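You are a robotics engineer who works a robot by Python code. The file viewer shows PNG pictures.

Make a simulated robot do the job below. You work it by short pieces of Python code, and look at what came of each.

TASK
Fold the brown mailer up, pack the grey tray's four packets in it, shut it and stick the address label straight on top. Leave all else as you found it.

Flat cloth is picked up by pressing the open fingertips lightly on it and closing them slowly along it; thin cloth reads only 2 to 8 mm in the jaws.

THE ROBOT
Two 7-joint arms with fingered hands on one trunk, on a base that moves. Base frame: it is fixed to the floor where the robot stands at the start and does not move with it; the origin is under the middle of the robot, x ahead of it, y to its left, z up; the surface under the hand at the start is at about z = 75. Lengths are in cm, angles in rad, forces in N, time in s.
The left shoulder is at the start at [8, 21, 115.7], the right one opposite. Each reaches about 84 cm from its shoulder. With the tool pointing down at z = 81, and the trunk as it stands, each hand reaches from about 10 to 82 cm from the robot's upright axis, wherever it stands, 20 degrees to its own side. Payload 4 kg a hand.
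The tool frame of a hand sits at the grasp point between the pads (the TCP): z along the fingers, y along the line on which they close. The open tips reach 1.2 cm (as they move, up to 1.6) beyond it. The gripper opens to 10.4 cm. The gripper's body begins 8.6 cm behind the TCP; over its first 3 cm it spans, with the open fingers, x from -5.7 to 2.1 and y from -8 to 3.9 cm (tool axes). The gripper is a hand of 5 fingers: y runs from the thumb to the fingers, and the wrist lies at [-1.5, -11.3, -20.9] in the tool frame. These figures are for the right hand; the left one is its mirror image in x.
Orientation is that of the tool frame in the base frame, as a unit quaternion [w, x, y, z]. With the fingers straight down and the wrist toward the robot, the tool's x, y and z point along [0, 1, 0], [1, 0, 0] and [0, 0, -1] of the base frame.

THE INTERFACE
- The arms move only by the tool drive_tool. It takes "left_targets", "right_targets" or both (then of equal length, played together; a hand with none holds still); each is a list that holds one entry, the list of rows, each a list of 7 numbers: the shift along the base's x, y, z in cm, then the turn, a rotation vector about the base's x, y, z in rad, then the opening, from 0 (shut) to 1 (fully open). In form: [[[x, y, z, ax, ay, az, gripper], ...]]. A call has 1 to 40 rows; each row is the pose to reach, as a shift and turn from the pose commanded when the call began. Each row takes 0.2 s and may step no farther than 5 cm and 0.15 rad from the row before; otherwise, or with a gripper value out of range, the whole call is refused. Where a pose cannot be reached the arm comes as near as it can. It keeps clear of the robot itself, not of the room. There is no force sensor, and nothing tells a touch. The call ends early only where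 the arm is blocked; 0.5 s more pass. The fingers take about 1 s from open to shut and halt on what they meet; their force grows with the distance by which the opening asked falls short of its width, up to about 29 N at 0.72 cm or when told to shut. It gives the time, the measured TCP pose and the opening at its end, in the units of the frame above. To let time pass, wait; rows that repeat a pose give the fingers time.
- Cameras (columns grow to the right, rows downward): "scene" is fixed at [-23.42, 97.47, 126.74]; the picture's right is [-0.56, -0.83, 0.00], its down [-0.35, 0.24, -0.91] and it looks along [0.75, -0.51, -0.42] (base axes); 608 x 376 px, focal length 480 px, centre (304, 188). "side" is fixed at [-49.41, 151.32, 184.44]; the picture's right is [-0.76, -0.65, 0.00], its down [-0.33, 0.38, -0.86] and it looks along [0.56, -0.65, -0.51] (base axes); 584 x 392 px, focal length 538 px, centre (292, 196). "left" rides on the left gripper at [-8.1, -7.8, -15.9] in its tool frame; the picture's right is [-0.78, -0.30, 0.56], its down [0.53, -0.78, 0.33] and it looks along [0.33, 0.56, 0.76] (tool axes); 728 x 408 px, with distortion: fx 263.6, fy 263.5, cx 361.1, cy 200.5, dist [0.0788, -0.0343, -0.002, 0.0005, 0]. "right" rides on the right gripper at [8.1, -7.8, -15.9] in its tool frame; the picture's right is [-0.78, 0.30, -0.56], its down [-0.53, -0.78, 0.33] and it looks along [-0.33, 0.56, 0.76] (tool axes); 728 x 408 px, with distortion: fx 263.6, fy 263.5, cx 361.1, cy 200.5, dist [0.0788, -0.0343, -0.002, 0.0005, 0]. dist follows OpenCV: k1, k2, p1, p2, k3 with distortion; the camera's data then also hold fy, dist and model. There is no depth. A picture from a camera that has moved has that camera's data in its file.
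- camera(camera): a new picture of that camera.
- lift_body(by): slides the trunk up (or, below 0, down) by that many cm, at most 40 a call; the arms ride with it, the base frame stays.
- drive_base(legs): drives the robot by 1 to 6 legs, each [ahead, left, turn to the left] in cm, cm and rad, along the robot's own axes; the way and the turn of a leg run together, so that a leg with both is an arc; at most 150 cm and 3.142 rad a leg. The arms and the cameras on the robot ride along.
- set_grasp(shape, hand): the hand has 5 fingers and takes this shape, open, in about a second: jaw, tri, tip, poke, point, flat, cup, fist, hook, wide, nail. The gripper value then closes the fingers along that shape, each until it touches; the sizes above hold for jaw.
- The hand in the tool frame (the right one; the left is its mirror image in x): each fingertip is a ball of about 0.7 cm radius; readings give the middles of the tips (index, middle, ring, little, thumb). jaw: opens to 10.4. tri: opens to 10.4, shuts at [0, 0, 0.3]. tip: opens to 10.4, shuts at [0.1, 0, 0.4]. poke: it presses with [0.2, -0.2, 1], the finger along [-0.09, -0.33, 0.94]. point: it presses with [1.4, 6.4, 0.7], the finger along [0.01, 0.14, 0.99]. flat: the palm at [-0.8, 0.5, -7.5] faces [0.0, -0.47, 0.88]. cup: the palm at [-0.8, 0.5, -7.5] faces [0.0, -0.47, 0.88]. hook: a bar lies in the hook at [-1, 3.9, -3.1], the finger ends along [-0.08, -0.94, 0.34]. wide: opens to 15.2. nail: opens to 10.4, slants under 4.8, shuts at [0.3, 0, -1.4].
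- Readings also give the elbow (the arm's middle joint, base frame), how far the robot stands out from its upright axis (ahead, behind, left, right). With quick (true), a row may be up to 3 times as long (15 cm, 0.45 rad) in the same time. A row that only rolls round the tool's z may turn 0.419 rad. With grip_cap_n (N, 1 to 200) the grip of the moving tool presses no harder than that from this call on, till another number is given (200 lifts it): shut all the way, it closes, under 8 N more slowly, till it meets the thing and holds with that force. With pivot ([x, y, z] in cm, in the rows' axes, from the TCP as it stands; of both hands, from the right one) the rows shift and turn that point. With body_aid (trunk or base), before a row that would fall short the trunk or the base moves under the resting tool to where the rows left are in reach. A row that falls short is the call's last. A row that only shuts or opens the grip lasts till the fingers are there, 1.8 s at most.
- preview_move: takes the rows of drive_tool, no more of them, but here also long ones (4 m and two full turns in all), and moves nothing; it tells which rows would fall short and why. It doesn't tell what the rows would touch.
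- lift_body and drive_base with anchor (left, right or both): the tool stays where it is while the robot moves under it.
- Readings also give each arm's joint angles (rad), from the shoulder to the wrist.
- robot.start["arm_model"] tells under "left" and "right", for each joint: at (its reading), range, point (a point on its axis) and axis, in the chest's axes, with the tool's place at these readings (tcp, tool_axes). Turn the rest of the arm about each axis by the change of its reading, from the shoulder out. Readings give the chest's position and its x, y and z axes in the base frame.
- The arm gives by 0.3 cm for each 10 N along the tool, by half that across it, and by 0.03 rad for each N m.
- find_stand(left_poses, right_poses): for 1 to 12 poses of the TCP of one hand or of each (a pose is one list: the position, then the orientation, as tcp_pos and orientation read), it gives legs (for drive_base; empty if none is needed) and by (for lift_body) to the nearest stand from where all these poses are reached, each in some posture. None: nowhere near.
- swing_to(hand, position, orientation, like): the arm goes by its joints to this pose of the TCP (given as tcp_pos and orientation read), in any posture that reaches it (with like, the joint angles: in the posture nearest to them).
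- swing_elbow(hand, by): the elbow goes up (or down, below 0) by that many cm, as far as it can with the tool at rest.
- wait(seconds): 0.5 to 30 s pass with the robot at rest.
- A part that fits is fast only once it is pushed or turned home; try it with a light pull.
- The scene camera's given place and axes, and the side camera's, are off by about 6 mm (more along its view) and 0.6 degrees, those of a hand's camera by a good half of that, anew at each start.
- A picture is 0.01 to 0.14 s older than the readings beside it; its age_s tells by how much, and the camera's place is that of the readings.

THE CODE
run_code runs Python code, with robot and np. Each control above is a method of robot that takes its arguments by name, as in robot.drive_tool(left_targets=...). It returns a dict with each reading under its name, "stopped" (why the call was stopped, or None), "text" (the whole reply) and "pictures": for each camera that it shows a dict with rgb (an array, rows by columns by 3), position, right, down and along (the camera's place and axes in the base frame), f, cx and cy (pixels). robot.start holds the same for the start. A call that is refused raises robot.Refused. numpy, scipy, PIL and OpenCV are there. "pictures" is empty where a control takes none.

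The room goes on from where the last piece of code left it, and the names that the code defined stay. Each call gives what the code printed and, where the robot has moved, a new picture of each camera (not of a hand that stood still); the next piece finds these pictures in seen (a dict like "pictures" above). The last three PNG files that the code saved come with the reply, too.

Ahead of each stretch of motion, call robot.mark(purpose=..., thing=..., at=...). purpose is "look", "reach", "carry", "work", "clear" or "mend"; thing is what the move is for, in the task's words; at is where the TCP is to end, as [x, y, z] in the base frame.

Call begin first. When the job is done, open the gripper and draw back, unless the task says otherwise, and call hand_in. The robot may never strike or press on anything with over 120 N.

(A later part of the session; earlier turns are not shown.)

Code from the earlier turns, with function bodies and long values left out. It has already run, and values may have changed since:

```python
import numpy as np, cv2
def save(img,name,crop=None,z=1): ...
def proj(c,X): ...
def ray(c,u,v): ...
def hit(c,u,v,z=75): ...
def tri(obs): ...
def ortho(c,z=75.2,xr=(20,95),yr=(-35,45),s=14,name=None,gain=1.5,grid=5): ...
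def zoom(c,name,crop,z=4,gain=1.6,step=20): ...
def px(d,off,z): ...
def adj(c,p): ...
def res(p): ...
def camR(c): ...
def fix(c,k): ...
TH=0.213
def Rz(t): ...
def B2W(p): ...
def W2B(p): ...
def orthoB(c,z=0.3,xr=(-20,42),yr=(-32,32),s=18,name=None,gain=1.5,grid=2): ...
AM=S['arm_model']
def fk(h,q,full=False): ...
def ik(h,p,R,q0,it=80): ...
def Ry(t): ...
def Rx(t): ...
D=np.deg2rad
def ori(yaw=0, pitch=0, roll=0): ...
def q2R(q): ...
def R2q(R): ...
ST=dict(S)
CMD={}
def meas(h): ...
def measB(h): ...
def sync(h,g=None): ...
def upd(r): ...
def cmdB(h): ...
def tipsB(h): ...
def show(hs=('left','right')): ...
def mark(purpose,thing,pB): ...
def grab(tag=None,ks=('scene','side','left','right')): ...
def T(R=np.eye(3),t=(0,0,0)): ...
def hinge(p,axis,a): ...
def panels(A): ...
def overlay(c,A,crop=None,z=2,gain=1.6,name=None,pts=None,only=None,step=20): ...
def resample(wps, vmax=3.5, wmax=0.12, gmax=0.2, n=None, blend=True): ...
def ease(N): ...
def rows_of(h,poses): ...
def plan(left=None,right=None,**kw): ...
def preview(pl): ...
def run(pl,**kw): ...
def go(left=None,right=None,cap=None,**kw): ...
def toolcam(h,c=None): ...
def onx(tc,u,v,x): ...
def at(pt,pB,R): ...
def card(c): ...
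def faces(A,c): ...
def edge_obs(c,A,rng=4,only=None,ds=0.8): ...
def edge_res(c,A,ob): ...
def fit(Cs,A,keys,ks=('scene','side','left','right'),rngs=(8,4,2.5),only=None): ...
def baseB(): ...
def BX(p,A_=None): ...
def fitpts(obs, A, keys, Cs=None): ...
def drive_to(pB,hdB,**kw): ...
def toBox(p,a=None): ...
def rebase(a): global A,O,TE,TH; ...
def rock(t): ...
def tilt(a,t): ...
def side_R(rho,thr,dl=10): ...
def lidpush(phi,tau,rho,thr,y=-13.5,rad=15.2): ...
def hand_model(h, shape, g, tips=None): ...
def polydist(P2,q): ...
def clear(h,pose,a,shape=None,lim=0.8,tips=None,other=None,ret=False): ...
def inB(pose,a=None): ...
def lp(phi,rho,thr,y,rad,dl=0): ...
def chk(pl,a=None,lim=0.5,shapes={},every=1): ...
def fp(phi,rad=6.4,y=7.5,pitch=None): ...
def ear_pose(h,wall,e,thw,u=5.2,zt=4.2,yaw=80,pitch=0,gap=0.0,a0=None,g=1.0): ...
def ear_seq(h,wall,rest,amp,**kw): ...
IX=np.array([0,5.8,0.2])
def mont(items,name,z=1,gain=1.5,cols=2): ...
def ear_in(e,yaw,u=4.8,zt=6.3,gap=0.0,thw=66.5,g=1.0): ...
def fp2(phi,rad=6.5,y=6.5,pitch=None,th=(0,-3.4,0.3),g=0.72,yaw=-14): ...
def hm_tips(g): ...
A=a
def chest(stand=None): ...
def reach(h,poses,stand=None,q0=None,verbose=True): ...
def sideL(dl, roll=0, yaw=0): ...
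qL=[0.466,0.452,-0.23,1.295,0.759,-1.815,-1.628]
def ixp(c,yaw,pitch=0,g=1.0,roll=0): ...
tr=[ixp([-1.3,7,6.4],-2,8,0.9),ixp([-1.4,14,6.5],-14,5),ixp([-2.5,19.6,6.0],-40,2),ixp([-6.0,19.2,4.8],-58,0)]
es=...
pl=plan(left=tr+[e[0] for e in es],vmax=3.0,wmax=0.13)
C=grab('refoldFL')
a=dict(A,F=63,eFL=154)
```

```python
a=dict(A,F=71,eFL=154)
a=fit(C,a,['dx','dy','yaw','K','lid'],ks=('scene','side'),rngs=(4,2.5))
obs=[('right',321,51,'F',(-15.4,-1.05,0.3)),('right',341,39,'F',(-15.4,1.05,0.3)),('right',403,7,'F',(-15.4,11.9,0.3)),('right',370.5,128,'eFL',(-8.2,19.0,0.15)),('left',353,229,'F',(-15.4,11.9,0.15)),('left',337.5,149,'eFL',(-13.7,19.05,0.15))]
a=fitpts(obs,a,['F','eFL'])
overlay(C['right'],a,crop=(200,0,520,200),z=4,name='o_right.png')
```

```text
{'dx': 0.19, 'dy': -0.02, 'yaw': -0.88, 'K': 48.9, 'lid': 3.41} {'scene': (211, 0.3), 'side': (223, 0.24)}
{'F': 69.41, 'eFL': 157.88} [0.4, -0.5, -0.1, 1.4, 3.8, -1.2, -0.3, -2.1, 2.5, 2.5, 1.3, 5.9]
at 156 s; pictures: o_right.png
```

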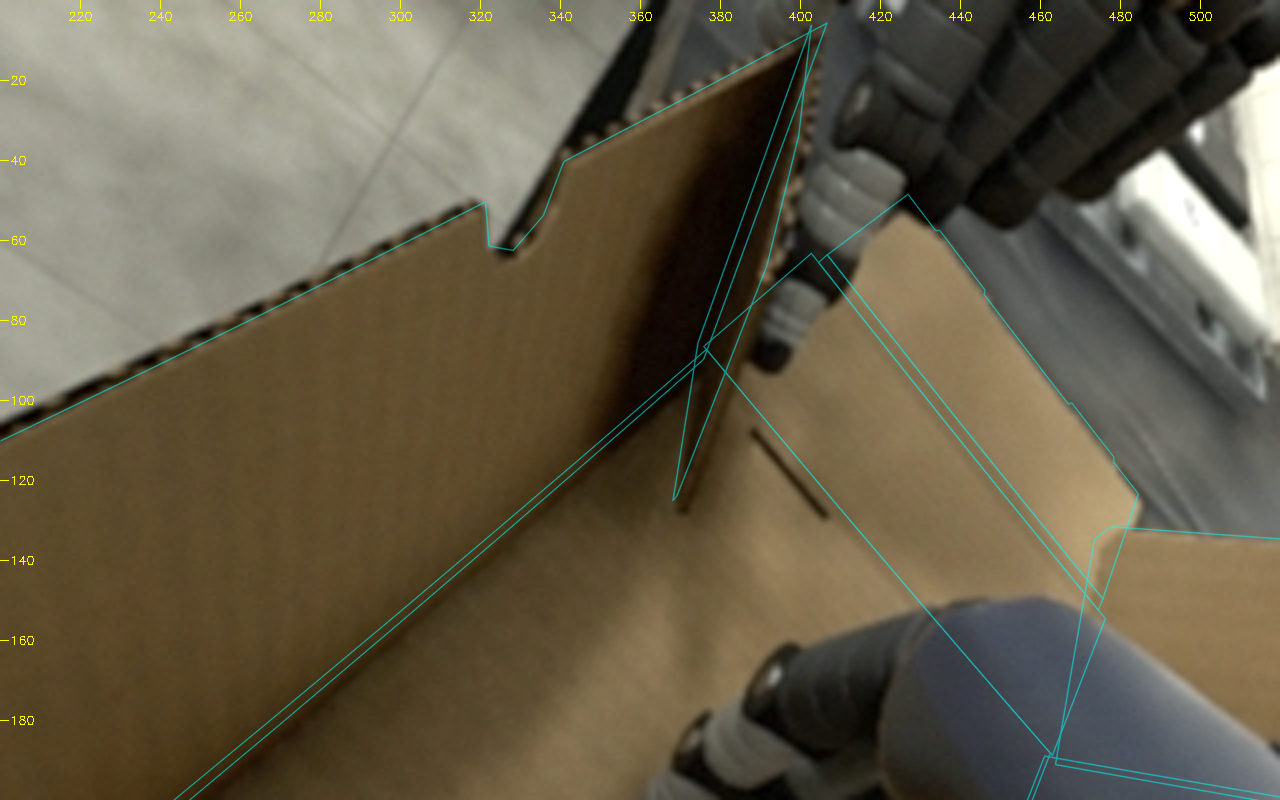

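```python
A=dict(a,eFL=87,F=69)
ks=[ear_pose('right','K',e,49+dw,yaw=yw,gap=gp,u=5.2,zt=zt,pitch=pt) for e,dw,gp,yw,zt,pt in[(0,0,0.8,84,3.4,8),(8,1,0,84,3.5,8),(25,4,0,84,4.0,8),(45,5,0,84,4.5,8),(68,4,0,84,4.8,8),(90,1,0,84,5.0,8),(112,0,0,84,5.0,10),(132,-1,0,84,4.8,12),(148,-2,0,84,4.5,14),(160,-2,0,84,4.2,15)]]
LP=inB((np.array([1.6,3.0,0.9]),ori(-86),0.8))
for ps,a_ in ks: print(a_['eKR'],np.round(ps[0],1),np.round(ps[0]+ps[1]@IX,1),clear('right',ps,a_,shape='nail',other=(LP,'nail')))
fs=[ear_pose('right','F',e,69+dw,yaw=78,gap=gp,u=5.3,zt=4.4) for e,dw,gp in[(0,0,0.8),(6,2,0),(22,7,0),(42,7,0),(62,5,0),(82,2,0),(100,0,0),(118,0,0),(136,-1,0),(154,-2,0)]]
for ps,a_ in fs: print(a_['eFR'],np.round(ps[0],1),np.round(ps[0]+ps[1]@IX,1),clear('right',ps,a_,shape='nail',other=(LP,'nail')))
print(clear('left',LP,A,shape='nail'))
reach('right',[k[0] for k in ks[::3]]+[k[0] for k in fs[::3]]); reach('left',[LP])
```

```text
0 [ 13.6 -23.1   2.8] [ 14.3 -17.3   3.4] ixM-eKR:0.8
8 [ 11.9 -23.5   3. ] [ 12.6 -17.8   3.6] ixM-eKR:-0.0
25 [  9.7 -24.    3.4] [ 10.4 -18.3   4. ] ixM-eKR:-0.0 ixP-eKR:0.6
45 [  7.1 -23.3   3.9] [  7.8 -17.6   4.5] ixM-eKR:-0.0 ixP-eKR:0.2
68 [  4.9 -21.1   4.2] [  5.6 -15.4   4.8] ixM-eKR:-0.0 ixP-eKR:0.5 ixT-eKR:0.5
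90 [  4.3 -18.7   4.4] [  5.  -12.9   5. ] ixT-eKR:-0.0 ixM-eKR:0.0
112 [  4.6 -16.7   4.2] [  5.3 -11.    5. ] ixT-eKR:-0.0 ixM-eKR:0.4
132 [  5.5 -15.1   3.8] [ 6.1 -9.4  4.8] ixT-eKR:-0.0 ixM-eKR:0.6
148 [  6.5 -13.9   3.3] [ 7.1 -8.3  4.5] ixT-eKR:-0.0 thT-SR:0.7 ixM-eKR:0.7 thT-rR:0.8
160 [  7.4 -13.3   2.9] [ 8.  -7.7  4.2] ixT-eKR:-0.0 thT-SR:0.2 thT-table:0.5 ixM-eKR:0.8
0 [-13.  -22.7   4.5] [-11.7 -17.    4.3] ixM-eFR:0.8
6 [-11.4 -22.9   4.5] [-10.1 -17.2   4.3] ixM-eFR:-0.0 ixT-eFR:0.6
22 [ -9.3 -22.9   4.5] [ -8.  -17.2   4.3] ixM-eFR:-0.0 ixT-eFR:0.5 ixP-eFR:0.5
42 [ -7.4 -22.3   4.6] [ -6.1 -16.7   4.4] ixM-eFR:-0.0 ixP-eFR:0.4 ixT-eFR:0.4
62 [ -5.9 -21.2   4.6] [ -4.7 -15.5   4.4] ixM-eFR:-0.0 ixP-eFR:0.2 ixT-eFR:0.4
82 [ -5.1 -19.5   4.7] [ -3.8 -13.9   4.5] ixM-eFR:-0.0 ixP-eFR:0.2 ixT-eFR:0.4
100 [ -4.8 -17.7   4.6] [ -3.5 -12.    4.4] ixM-eFR:-0.0 ixT-eFR:0.1 ixP-eFR:0.2
118 [ -5.1 -15.9   4.7] [ -3.8 -10.2   4.5] ixM-eFR:-0.0 ixT-eFR:-0.0 ixP-eFR:0.4
136 [ -6.  -14.4   4.6] [-4.7 -8.7  4.4] ixT-eFR:-0.0 ixM-eFR:0.1 ixP-eFR:0.7
154 [ -7.3 -13.2   4.6] [-6.  -7.5  4.4] ixT-eFR:-0.0 ixM-eFR:0.2
ixT-floor:-0.4 thT-floor:-0.3 ixT-table:-0.1 thT-table:0.0 thM-floor:0.6 ixM-floor:0.6
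r [ 13.6 -23.1   2.8] err 0.00 q [ 0.82  0.52 -0.53  1.12  1.03 -1.5  -1.49] margin 0.51@6 elbow [-17. -37.  20.]
r [  7.1 -23.3   3.9] err 0.00 q [ 0.96  0.3  -0.55  1.42  0.94 -1.62 -1.46] margin 0.39@6 elbow [-23. -36.  18.]
r [  4.6 -16.7   4.2] err 0.01 q [ 0.88  0.19 -0.6   1.54  0.91 -1.53 -1.36] margin 0.48@6 elbow [-25. -33.  17.]
r [  7.4 -13.3   2.9] err 0.00 q [ 0.8   0.27 -0.62  1.37  1.04 -1.38 -1.39] margin 0.63@6 elbow [-23. -34.  17.]
r [-13.  -22.7   4.5] err 0.00 q [ 1.1  -0.51 -0.31  2.12  0.48 -1.78 -1.75] margin 0.22@6 elbow [-40. -20.  22.]
r [ -7.4 -22.3   4.6] err 0.01 q [ 1.12 -0.3  -0.49  2.    0.52 -1.77 -1.56] margin 0.23@6 elbow [-36. -24.  19.]
r [ -4.8 -17.7   4.6] err 0.01 q [ 1.07 -0.22 -0.68  1.94  0.5  -1.65 -1.36] margin 0.36@6 elbow [-35. -26.  18.]
r [ -7.3 -13.2   4.6] err 0.01 q [ 1.01 -0.34 -0.75  1.98  0.39 -1.55 -1.29] margin 0.45@6 elbow [-38. -24.  19.]
l [1.8 3.  0.9] err 0.00 q [ 0.29  0.8  -1.17  0.96  1.39 -1.25 -1.43] margin 0.75@6 elbow [-26.  23.  25.]
at 156 s; pictures: none, as the robot has not moved
```

```python
Lh=inB((np.array([0.6,6.0,11.5]),ori(-84),1.0))
l1=[ixp([-3.9,10.3,5.2],-64),ixp([-2.8,12.6,7.6],-68),ixp([-2.2,11.5,10.8],-73),Lh]
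Rh=inB((np.array([3.0,-24.5,5.5]),ori(84,4),1.0))
r1=[(cmdB('right')[0]+[0,-1.5,3.2],cmdB('right')[1],0.75),inB((np.array([0.8,-13,6]),ori(92,2),0.9)),Rh]
pl=plan(left=l1,right=r1,vmax=3.2,wmax=0.13); print(len(pl['left']))
chk(pl,dict(A,eFL=87),lim=0.7)
```

```text
9
0  L[-8.1, 13.7, 4.9] mdM-eFL:-0.8 mdP-eFL:-0.5 rgP-eFL:-0.3 rgM-eFL:-0.3 R[0.0, -5.4, 2.0] mdT-floor:0.6 ixT-floor:0.7
1  L[-6.3, 15.6, 5.9] mdP-eFL:0.3 mdM-eFL:0.3
2  L[-4.9, 17.0, 7.5] ixT-eFL:-0.1 ixM-eFL:0.0
3  L[-3.8, 17.0, 9.5] ixT-eFL:0.7
at 156 s; pictures: none, as the robot has not moved
```

```python
mark('reach','mailer floor and back right ear',Rh[0])
r=run(pl)
upd(robot.set_grasp(shape='tip',hand='left')); upd(robot.set_grasp(shape='nail',hand='right'))
for h in CMD: CMD[h][2]=1.0
show()
C=grab('swap')
a=fit(C,A,['dx','dy','yaw','K','lid'],ks=('scene','side'),rngs=(4,2.5))
overlay(C['left'],a,z=2,name='o_left.png'); overlay(C['right'],a,z=2,name='o_right.png')
```

```text
left tip tcpB [ 0.94  6.03 11.52] err [0.06 0.06 0.02] rot err [-0.004 -0.002 -0.002] w 10.41
   tips tool [[-0.01, 5.84, 0.22], [0.94, -0.41, -4.76], [2.44, -0.72, -5.45], [3.59, -0.83, -6.22], [0.03, -5.96, 0.19]]
   tips B [[1.45, 0.22, 11.32], [1.83, 6.54, 16.28], [3.3, 6.99, 16.97], [4.43, 7.2, 17.74], [0.45, 11.97, 11.31]]
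   q [0.468, 0.899, -1.15, 1.278, 1.408, -1.454, -1.206] elbowB [-26.9  27.   27.4]
right nail tcpB [  2.87 -24.61   5.64] err [ 0.05 -0.05  0.14] rot err [-0.001  0.002 -0.002] w 9.54
   tips tool [[0.08, 5.5, 0.34], [-0.89, -0.4, -4.22], [-2.48, -0.7, -5.3], [-3.68, -0.9, -5.57], [0.02, -5.86, 0.22]]
   tips B [[3.46, -19.14, 5.68], [3.68, -25.41, 9.82], [5.21, -25.97, 10.87], [6.38, -26.33, 11.13], [2.13, -30.4, 5.02]]
   q [0.962, 0.162, -0.454, 1.662, 0.806, -1.773, -1.445] elbowB [-25.9 -33.1  16.7]
base [-42.7 -13.2] 0.332 chest z 121.62 t 159.8
{'dx': -0.04, 'dy': -0.18, 'yaw': -0.18, 'K': 49.64, 'lid': 2.38} {'scene': (207, 0.31), 'side': (195, 0.23)}
at 160 s; pictures: scene, right, left, side, o_left.png, o_right.png
```

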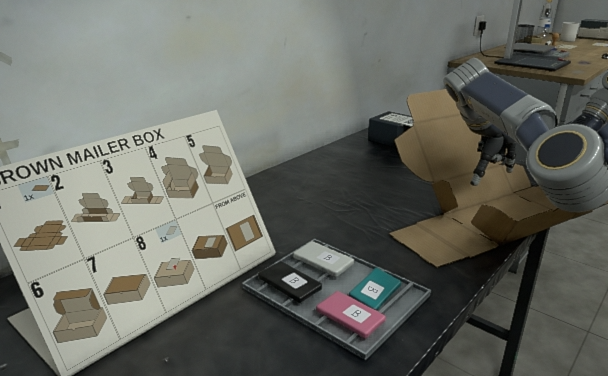

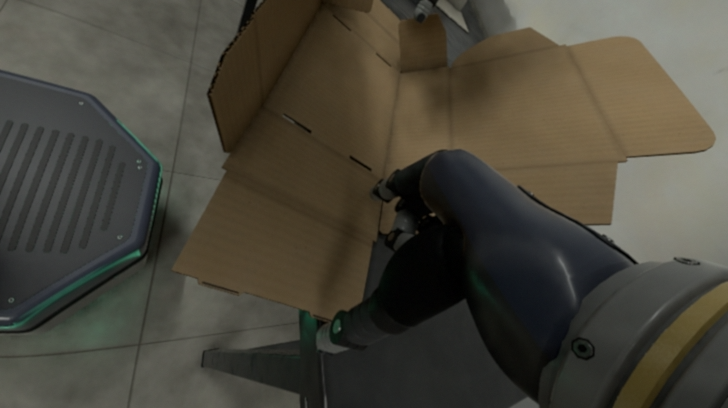

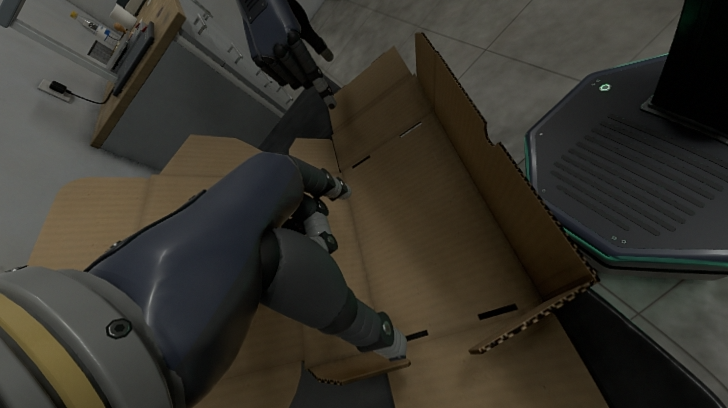

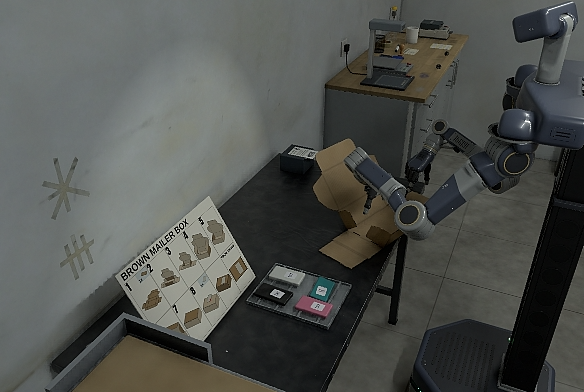

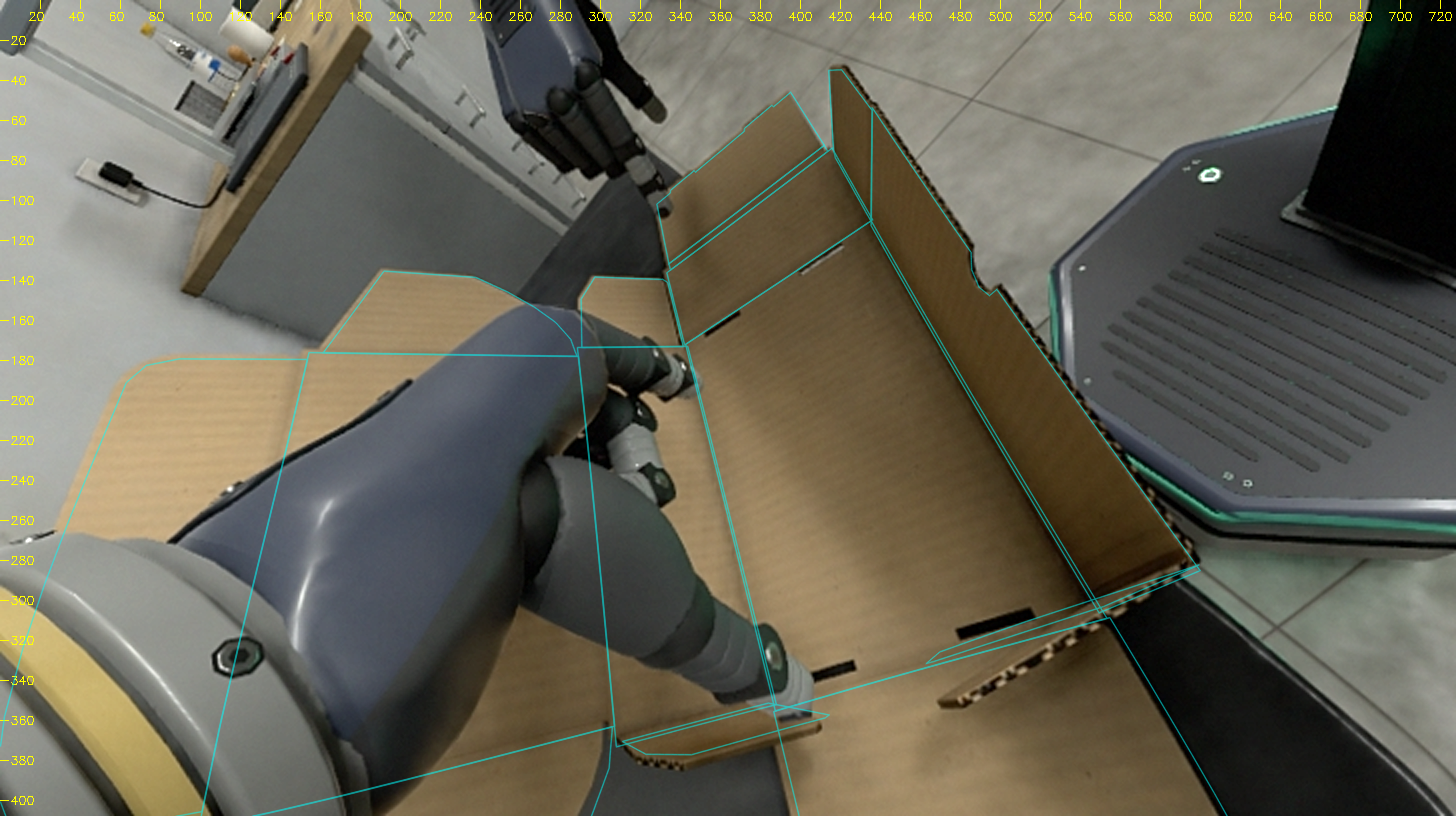

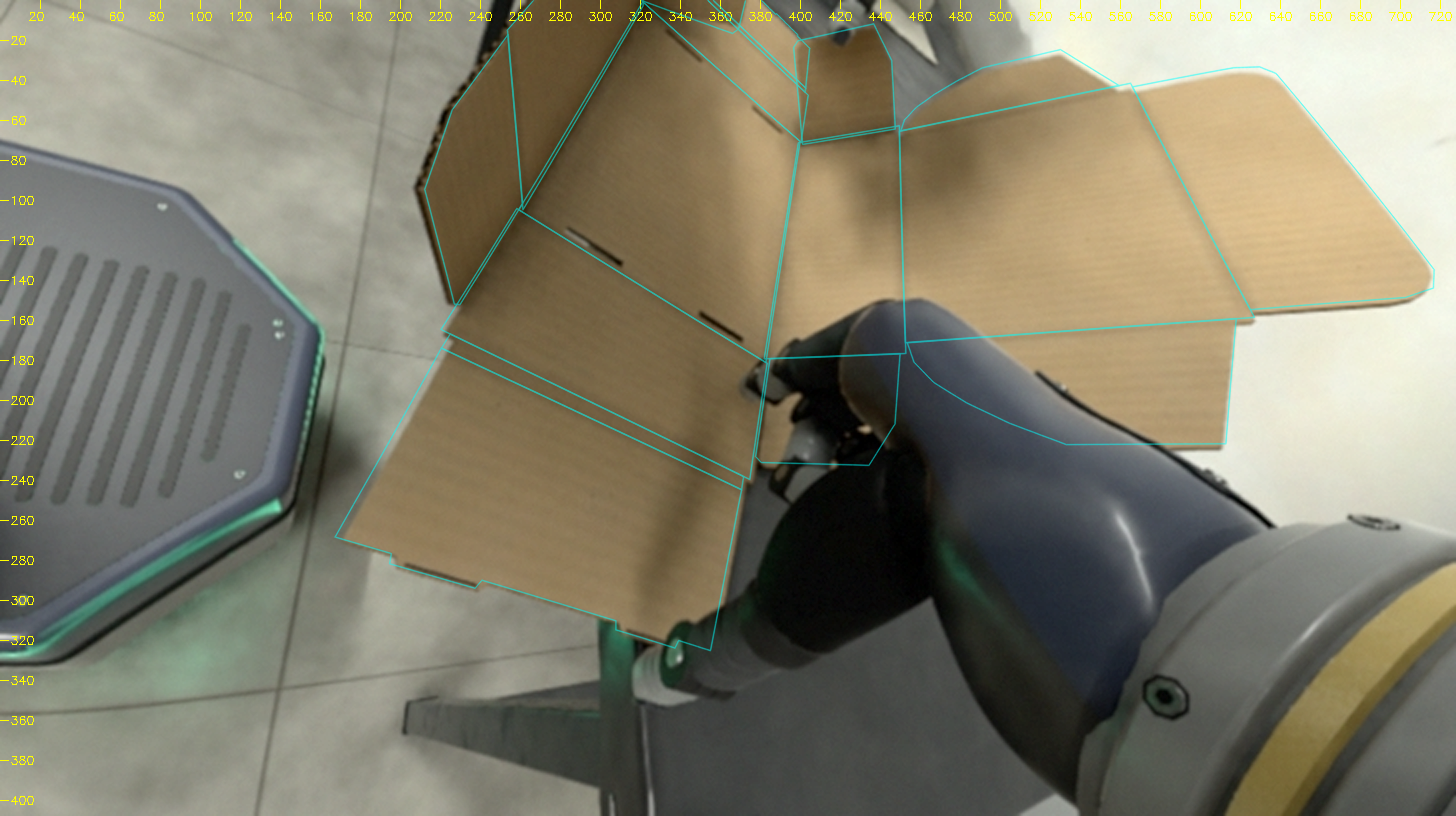

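```python
A=dict(a,eFL=78,eKL=77,F=68.5)
ks=[ear_pose('right','K',e,49.5+dw,yaw=84,gap=gp,u=5.2,zt=zt,pitch=pt) for e,dw,gp,zt,pt in[(0,0,0.8,3.4,5),(8,1,0,3.5,5),(25,4,0,4.0,5),(45,5,0,4.5,5),(68,4,0,4.8,5),(90,1,0,5.0,6),(112,0,0,5.0,7),(132,-1,0,4.8,8),(148,-2,0,4.5,9),(161,-2,0,4.2,9)]]
LP=inB((np.array([1.8,2.8,0.6]),ori(-86),0.8))
l1=[inB((np.array([1.6,3.2,7.5]),ori(-86),0.8)),(LP[0]+[0,0,2.2],LP[1],0.8),LP]
r1=[ixp([8,-21.3,4.6],84,5),ixp([13.6,-21.0,3.6],84,5),ks[0][0]]
pl=plan(left=l1,right=r1,vmax=2.6,wmax=0.13); print(len(pl['left']))
chk(pl,A,lim=0.6,shapes={'left':'nail'})
mark('reach','mailer floor and back right ear',ks[0][0][0])
r=run(pl); show()
C=grab('behindKR')
overlay(C['left'],A,z=2,name='o_left.png'); overlay(C['right'],A,z=2,name='o_right.png')
```

```text
7
5  L[1.8, 2.6, 1.6] ixT-floor:0.3 thT-floor:0.4 ixT-table:0.6
6  L[1.8, 2.6, 0.6] ixT-floor:-0.7 thT-floor:-0.6 ixT-table:-0.4 thT-table:-0.3 thM-floor:0.3 ixM-floor:0.3
left tip tcpB [1.86 2.59 1.44] err [ 0.09 -0.02  0.84] rot err [-0.002 -0.002  0.001] w 8.84
   tips tool [[0.02, 4.45, 0.6], [0.94, -0.41, -4.76], [2.44, -0.72, -5.45], [3.59, -0.83, -6.22], [-0.12, -4.67, 0.27]]
   tips B [[2.18, -1.85, 0.85], [2.76, 3.08, 6.2], [4.23, 3.49, 6.89], [5.37, 3.68, 7.67], [1.42, 7.24, 1.16]]
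   q [0.311, 0.794, -1.183, 1.009, 1.374, -1.248, -1.389] elbowB [-26.1  23.3  25.4]
right nail tcpB [ 13.5  -23.18   3.26] err [-0.12 -0.09  0.09] rot err [-0.003  0.007  0.002] w 10.01
   tips tool [[0.07, 5.55, 0.33], [-0.95, -0.33, -4.69], [-2.48, -0.76, -5.52], [-3.6, -0.9, -6.16], [0.03, -5.96, 0.15]]
   tips B [[14.02, -17.64, 3.4], [14.4, -24.0, 7.9], [15.88, -24.66, 8.68], [16.97, -24.97, 9.3], [12.84, -29.07, 2.61]]
   q [0.785, 0.518, -0.513, 1.157, 0.97, -1.525, -1.445] elbowB [-16.6 -37.   20. ]
base [-42.7 -13.2] 0.332 chest z 121.67 t 162.1
at 162 s; pictures: scene, right, left, side, o_left.png, o_right.png
```

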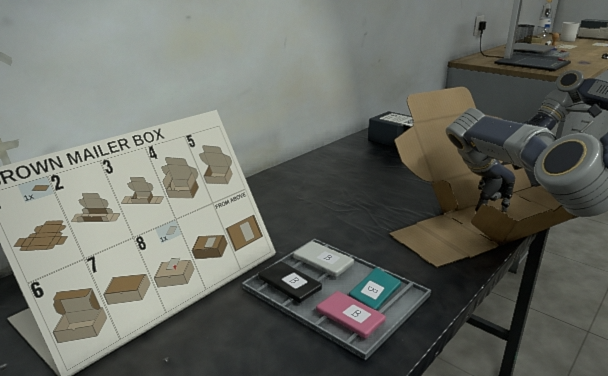

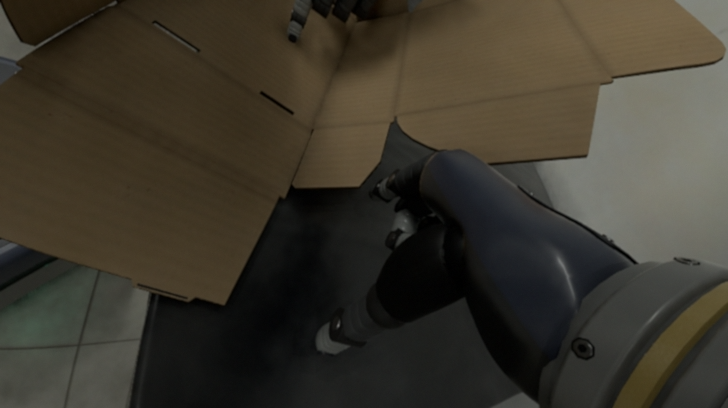

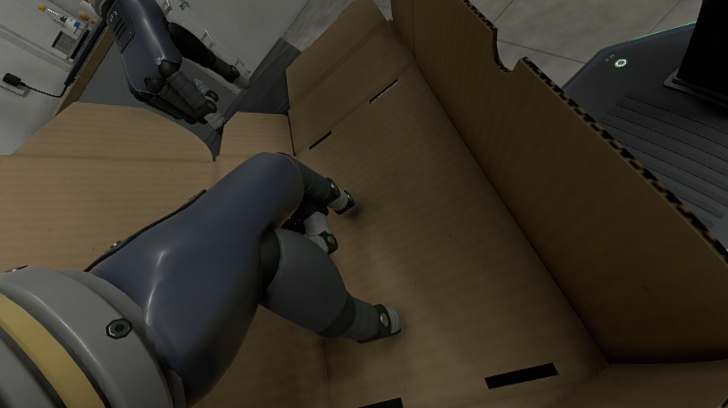

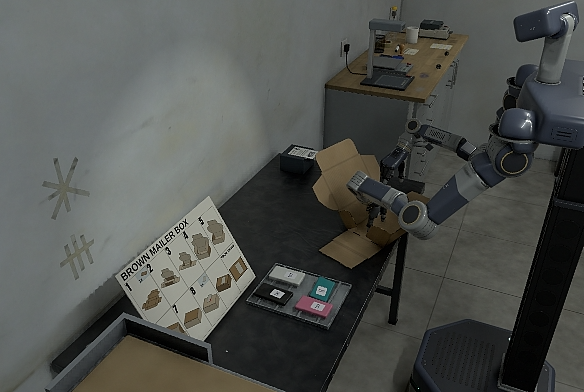

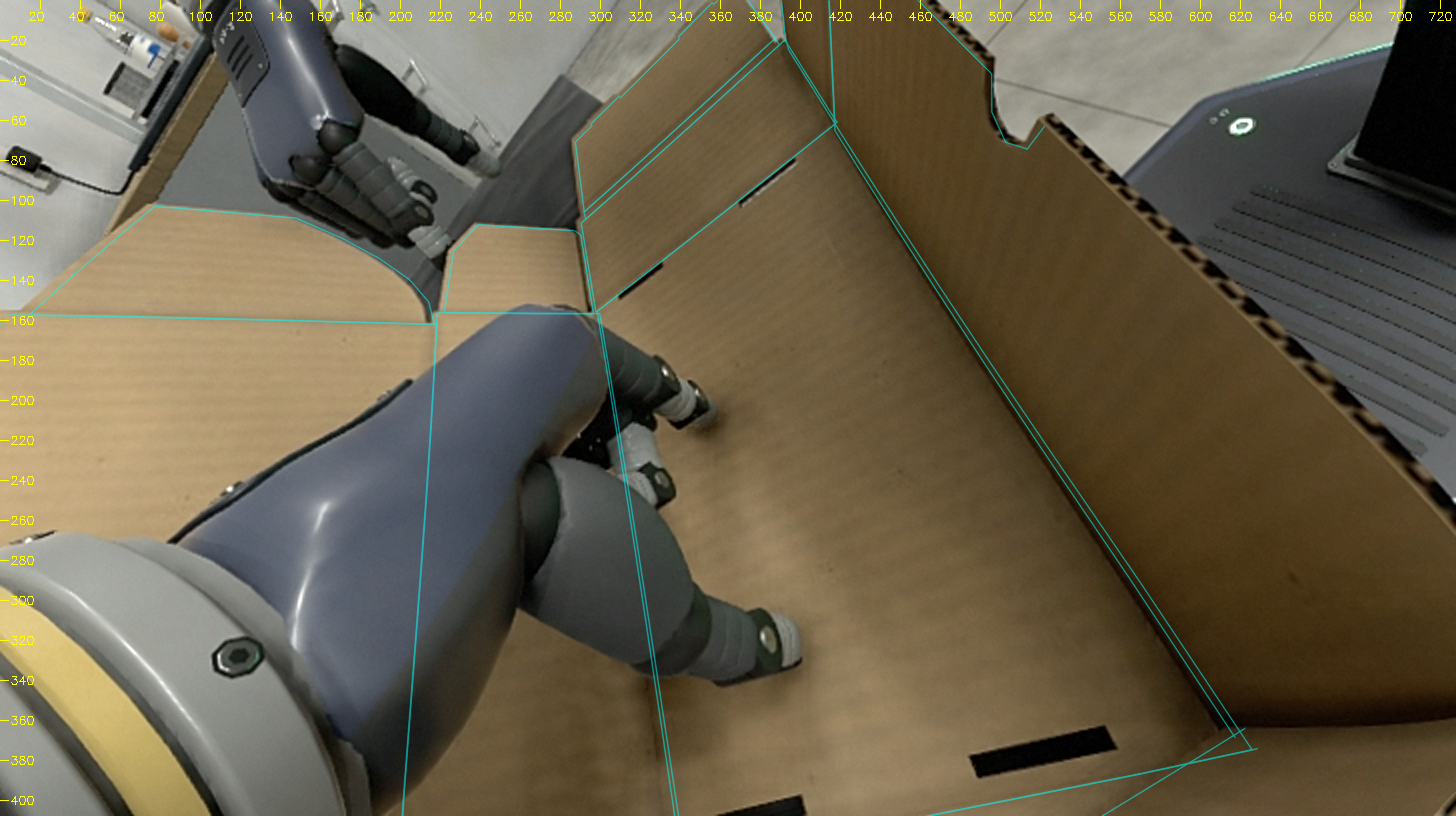

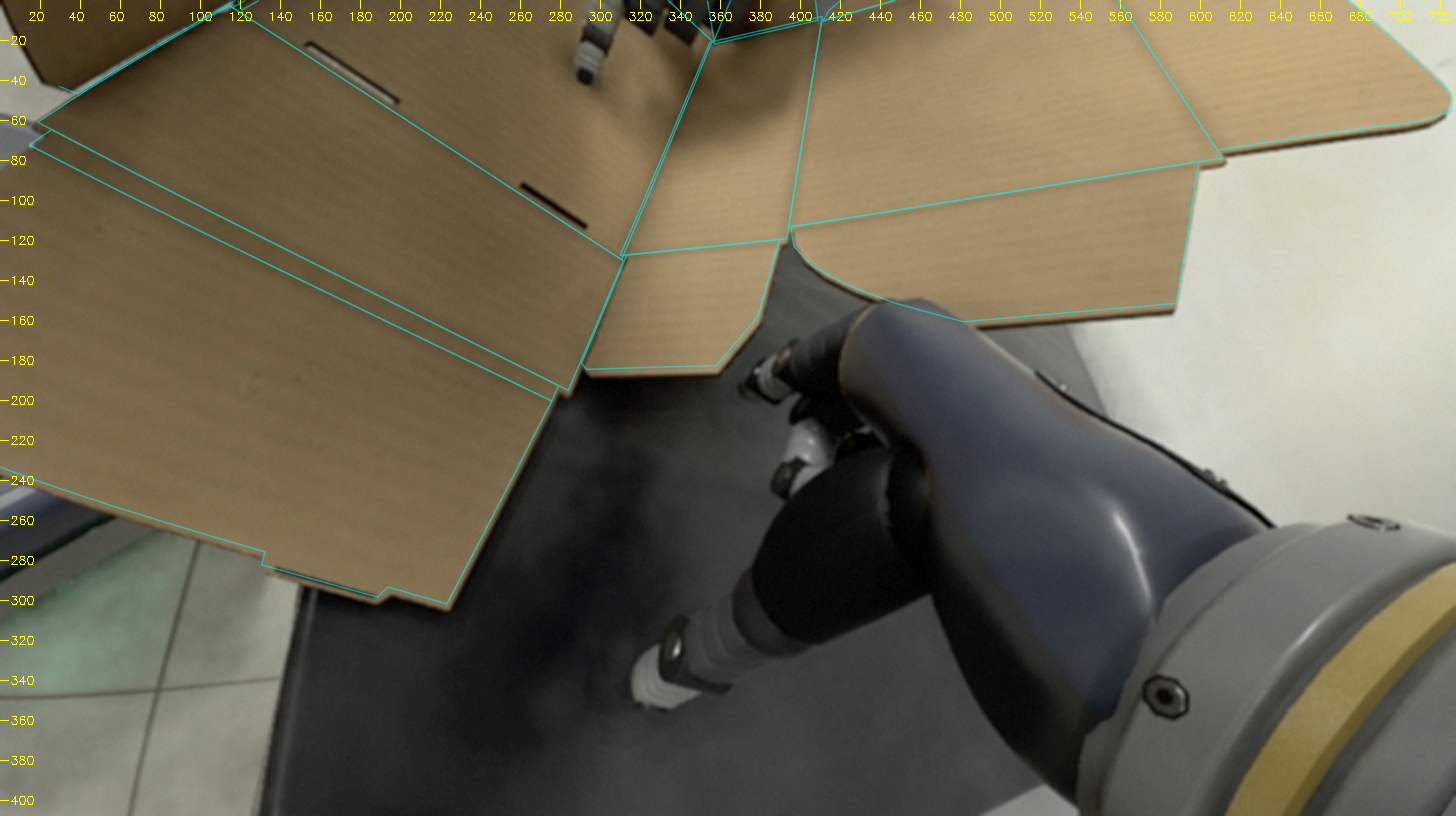

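```python
w=[k[0] for k in ks[1:]]
w[0]=(w[0][0]+[0,0.7,0],w[0][1],1.0); w[1]=(w[1][0]+[0,0.7,0],w[1][1],1.0); w[2]=(w[2][0]+[0,0.4,0],w[2][1],1.0)
pl=plan(right=w,vmax=2.0,wmax=0.12); print(len(pl['right']))
mark('work','mailer back right ear',w[-1][0])
r=run(pl); show(['right'])
C=grab('earKR')
a=dict(A,eKR=155,K=47)
a=fit(C,a,['dx','dy','yaw','K','lid'],ks=('scene','side'),rngs=(4,2.5))
overlay(C['left'],a,crop=(100,0,460,260),z=4,name='o_left.png'); overlay(C['right'],a,z=2,name='o_right.png')
```

```text
11
right nail tcpB [  7.16 -13.47   3.55] err [-0.13 -0.08  0.11] rot err [0.004 0.003 0.005] w 10.41
   tips tool [[-0.02, 5.98, 0.16], [-0.95, -0.33, -4.69], [-2.48, -0.76, -5.52], [-3.6, -0.9, -6.16], [-0.02, -5.96, 0.21]]
   tips B [[7.79, -7.57, 4.35], [8.01, -14.64, 8.12], [9.48, -15.35, 8.87], [10.57, -15.7, 9.48], [6.58, -19.29, 2.39]]
   q [0.712, 0.288, -0.576, 1.428, 0.925, -1.431, -1.288] elbowB [-22.  -34.3  17.7]
base [-42.7 -13.2] 0.332 chest z 121.66 t 164.8
{'dx': -0.39, 'dy': 2.76, 'yaw': -2.1, 'K': 41.67, 'lid': 4.15} {'scene': (208, 0.27), 'side': (204, 0.22)}
at 165 s; pictures: scene, right, left, side, o_left.png, o_right.png
```

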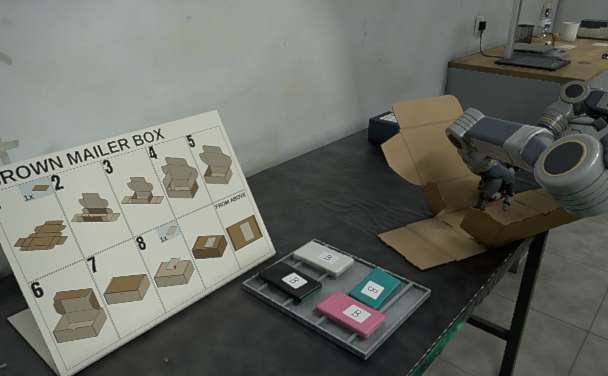

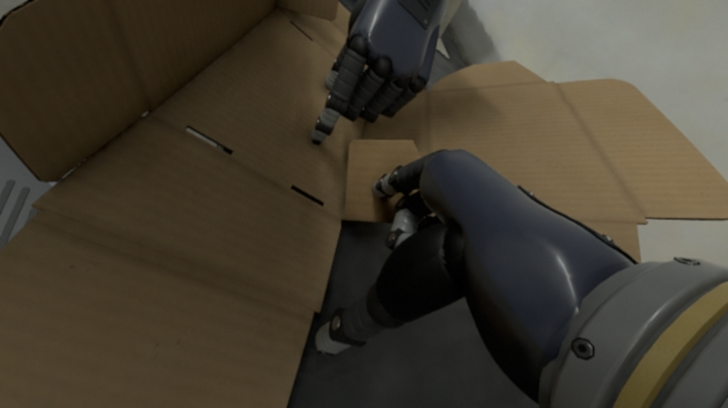

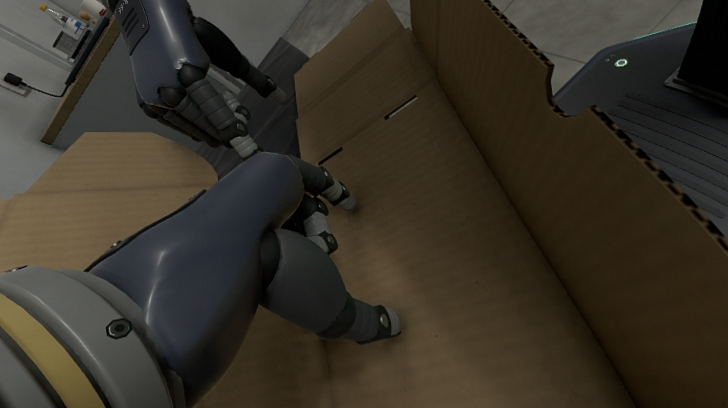

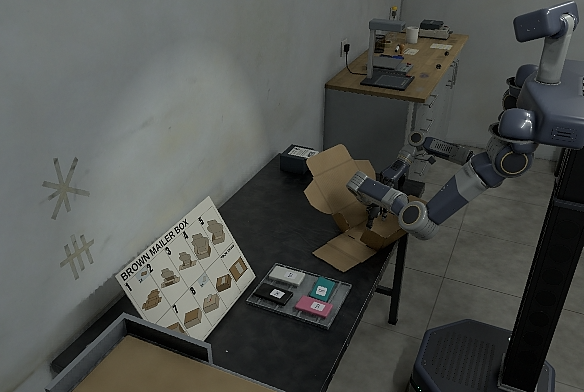

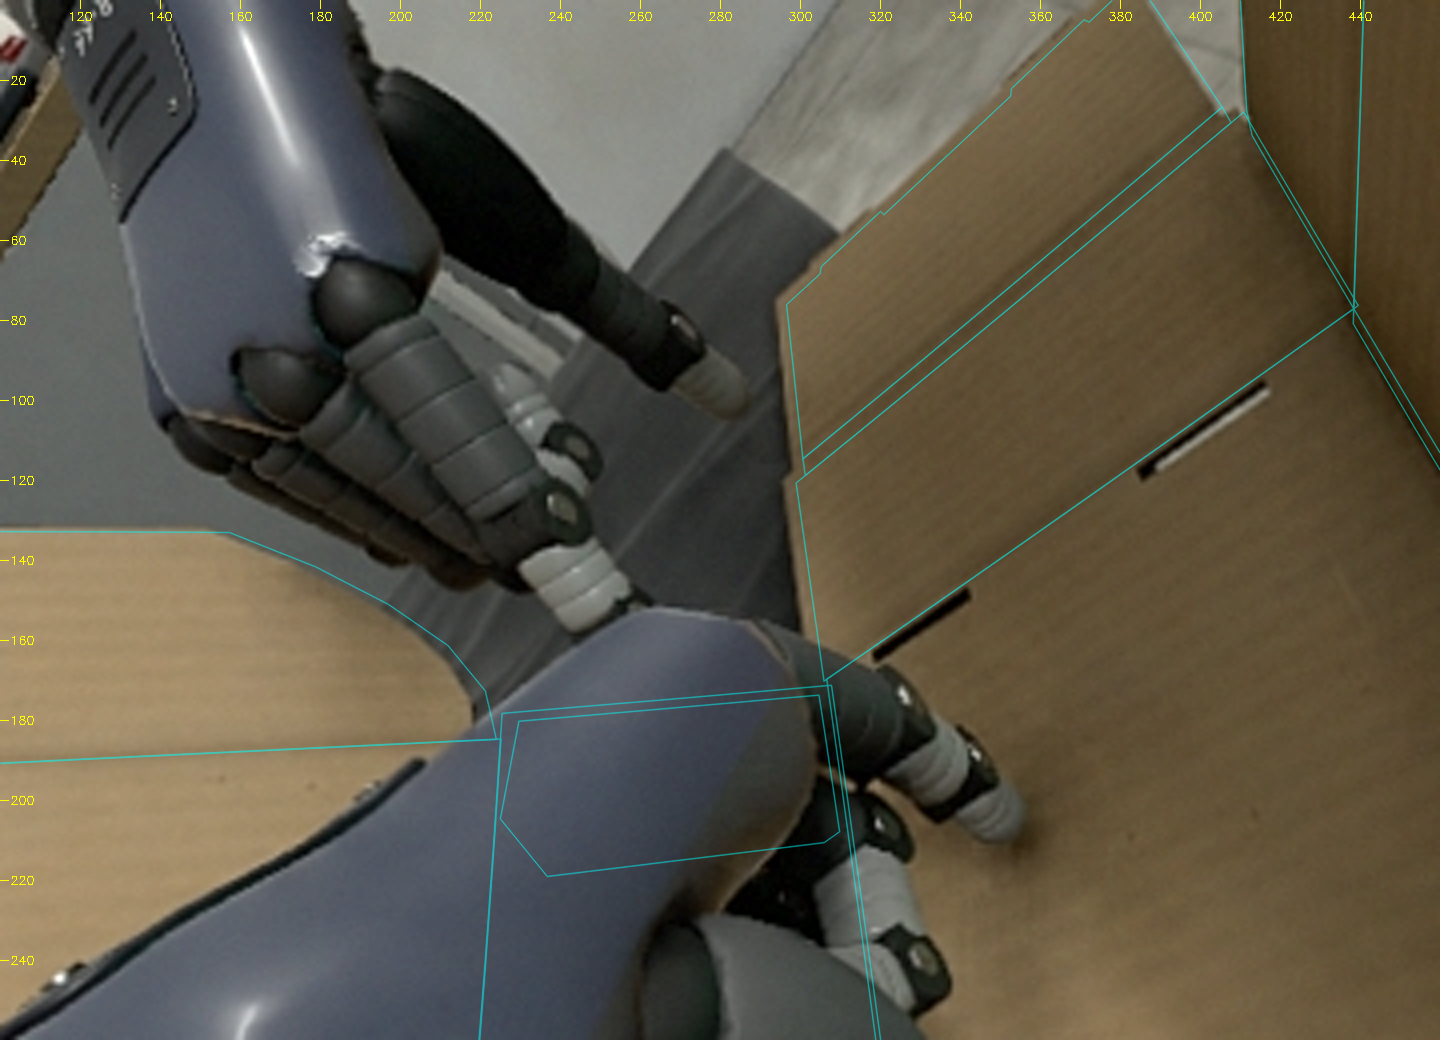

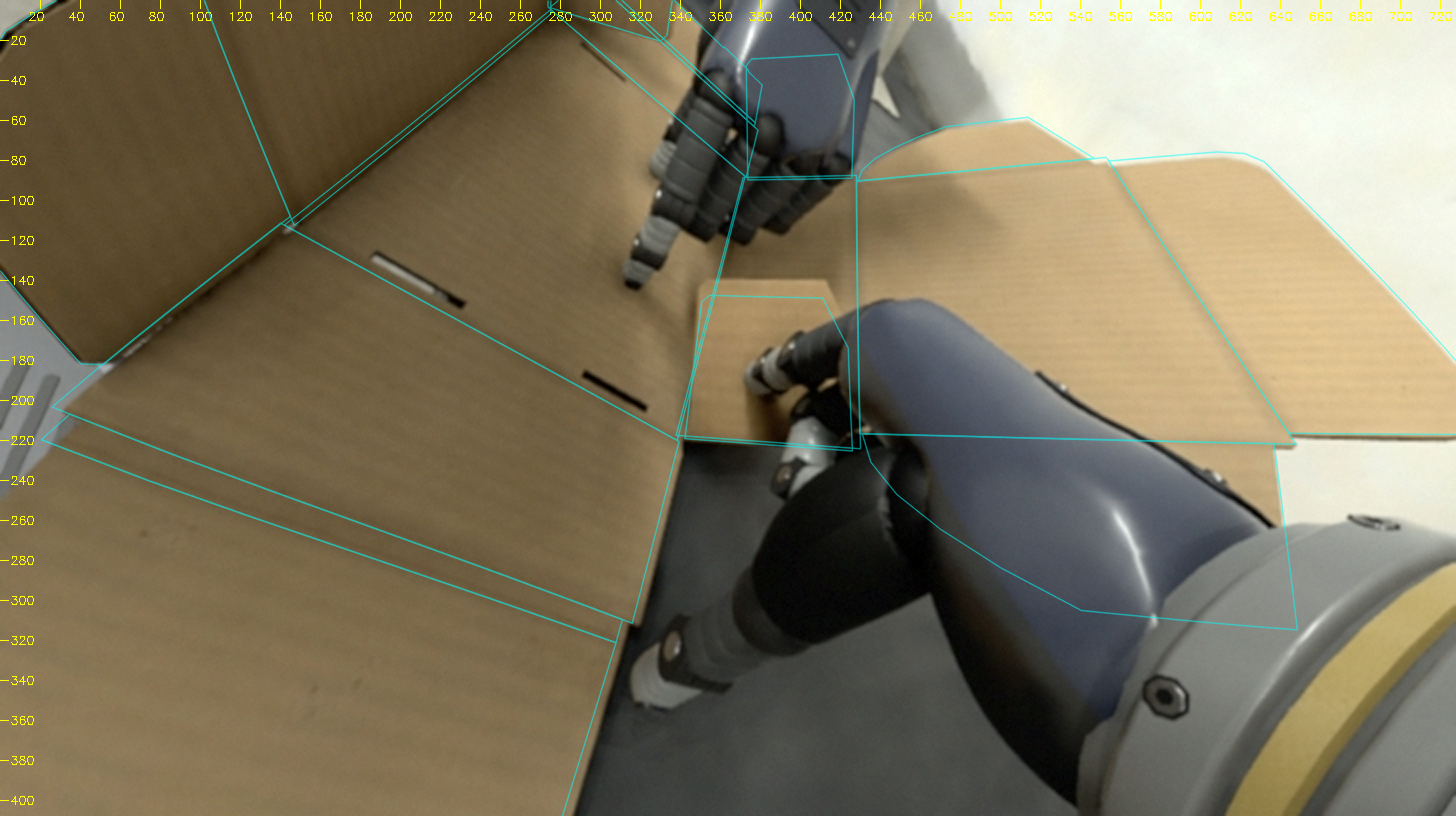

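```python
obs=[('right',351,140,'eKR',(8.3,-19.05,0)),('right',413,140,'eKR',(13.8,-19.05,0)),('right',341,218,'K',(7.9,-11.9,0.1))]
a=fitpts(obs,a,['eKR'])
show(['left'])
print(np.round(toBox(tipsB('right')[0],a),2))
zoom(C['right'],'z1.png',(300,100,500,260),z=6,gain=1.5)
```

```text
{'eKR': 141.83} [-1.0, -0.3, -0.7, 1.0, -0.5, 1.2]
left tip tcpB [1.92 2.67 1.29] err [0.15 0.05 0.69] rot err [-0.002 -0.002  0.003] w 8.08
   tips tool [[-0.02, 4.58, 0.39], [0.94, -0.41, -4.76], [2.44, -0.72, -5.45], [3.59, -0.83, -6.22], [-0.01, -4.78, 0.36]]
   tips B [[2.22, -1.9, 0.91], [2.81, 3.15, 6.05], [4.29, 3.57, 6.74], [5.43, 3.76, 7.52], [1.57, 7.43, 0.92]]
   q [0.312, 0.794, -1.183, 1.009, 1.372, -1.248, -1.389] elbowB [-26.2  23.2  25.3]
base [-42.7 -13.2] 0.332 chest z 121.66 t 164.8
[  8.55 -10.03   4.35]
at 165 s; pictures: z1.png
```

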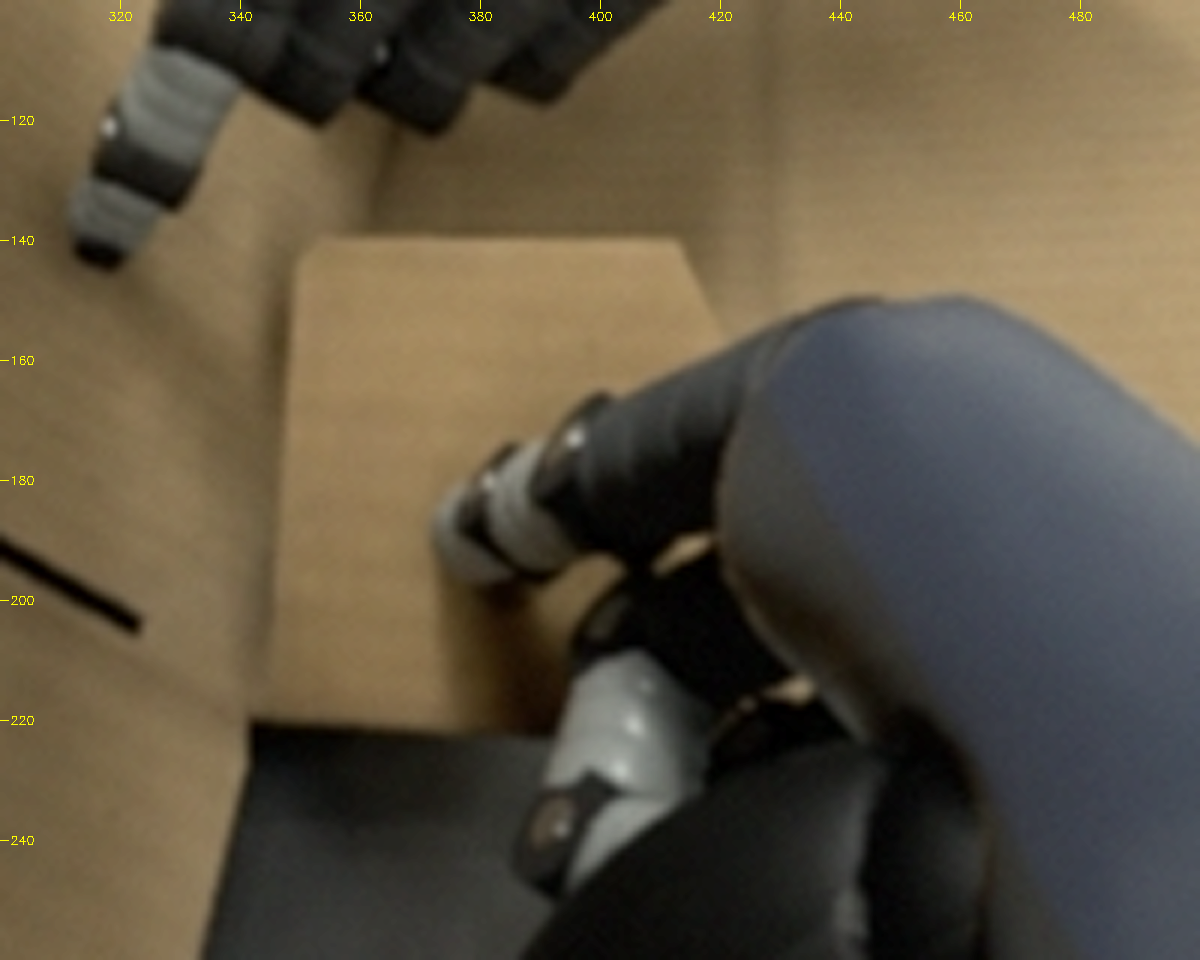

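```python
A=dict(a)
Lm=(measB('left')[0],cmdB('left')[1],0.8)
k2=[ear_pose('right','K',e,41.5+dw,yaw=84,gap=0,u=u,zt=zt,pitch=9) for e,dw,u,zt in[(146,0,3.8,4.1),(152,-1,4.5,3.9),(160,-2,4.7,3.6)]]
for ps,a_ in k2: print(a_['eKR'],np.round(ps[0],1),np.round(toBox(ps[0]+ps[1]@IX),1),clear('right',ps,a_,shape='nail',other=(Lm,'nail')),'| L',clear('left',Lm,a_,shape='nail',lim=1.5))
fs=[ear_pose('right','F',e,68.5+dw,yaw=78,gap=gp,u=5.0,zt=4.4) for e,dw,gp in[(0,0,0.8),(6,2,0),(22,7,0),(42,7,0),(62,5,0),(82,2,0),(100,0,0),(118,0,0),(136,-1,0),(156,-2,0)]]
for ps,a_ in fs: print(a_['eFR'],np.round(ps[0],1),np.round(toBox(ps[0]+ps[1]@IX),1),clear('right',ps,a_,shape='nail',other=(Lm,'nail')))
```

```text
146 [  6.6 -12.8   3.4] [ 8.1 -9.5  4.2] ixT-eKR:-0.0 ixM-eKR:0.7 | L ixT-floor:-0.0 thT-floor:0.1 ixT-table:0.3 thT-table:0.4 thM-floor:1.0 ixM-floor:1.0 thM-table:1.3
152 [  6.3 -11.9   3.3] [ 7.9 -8.7  4. ] ixT-eKR:-0.0 | L ixT-floor:-0.0 thT-floor:0.1 ixT-table:0.3 thT-table:0.4 thM-floor:1.0 ixM-floor:1.0 thM-table:1.3
160 [  6.6 -11.3   2.9] [ 8.1 -8.1  3.6] ixT-eKR:-0.0 thT-SR:0.7 thT-rR:0.8 | L ixT-floor:-0.0 thT-floor:0.1 ixT-table:0.3 thT-table:0.4 thM-floor:1.0 ixM-floor:1.0 thM-table:1.3
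0 [-14.2 -19.3   4.5] [-11.8 -16.9   4.3] ixM-eFR:0.8
6 [-12.5 -19.5   4.5] [-10.1 -17.    4.3] ixM-eFR:-0.0 ixT-eFR:0.6 ixP-eFR:0.7
22 [-10.6 -19.6   4.7] [ -8.1 -17.1   4.5] ixM-eFR:-0.0 ixT-eFR:0.5 ixP-eFR:0.6
42 [ -8.7 -19.2   4.6] [ -6.3 -16.6   4.4] ixM-eFR:-0.0 ixP-eFR:0.3 ixT-eFR:0.5
62 [ -7.3 -18.1   4.5] [ -4.9 -15.4   4.3] ixM-eFR:-0.0 ixP-eFR:0.1 ixT-eFR:0.4
82 [ -6.4 -16.6   4.6] [ -4.1 -13.9   4.4] ixM-eFR:-0.0 ixP-eFR:0.2 ixT-eFR:0.4
100 [ -6.1 -14.8   4.5] [ -3.8 -12.1   4.3] ixM-eFR:-0.0 ixT-eFR:0.1 ixP-eFR:0.3
118 [ -6.3 -13.1   4.6] [ -4.1 -10.4   4.4] ixT-eFR:-0.0 ixM-eFR:-0.0 ixP-eFR:0.4
136 [ -7.1 -11.7   4.5] [-5.  -9.   4.3] ixT-eFR:-0.0 ixM-eFR:0.1 ixP-eFR:0.7
156 [ -8.5 -10.4   4.7] [-6.5 -7.7  4.5] ixT-eFR:-0.0 ixM-eFR:0.2
at 165 s; pictures: none, as the robot has not moved
```

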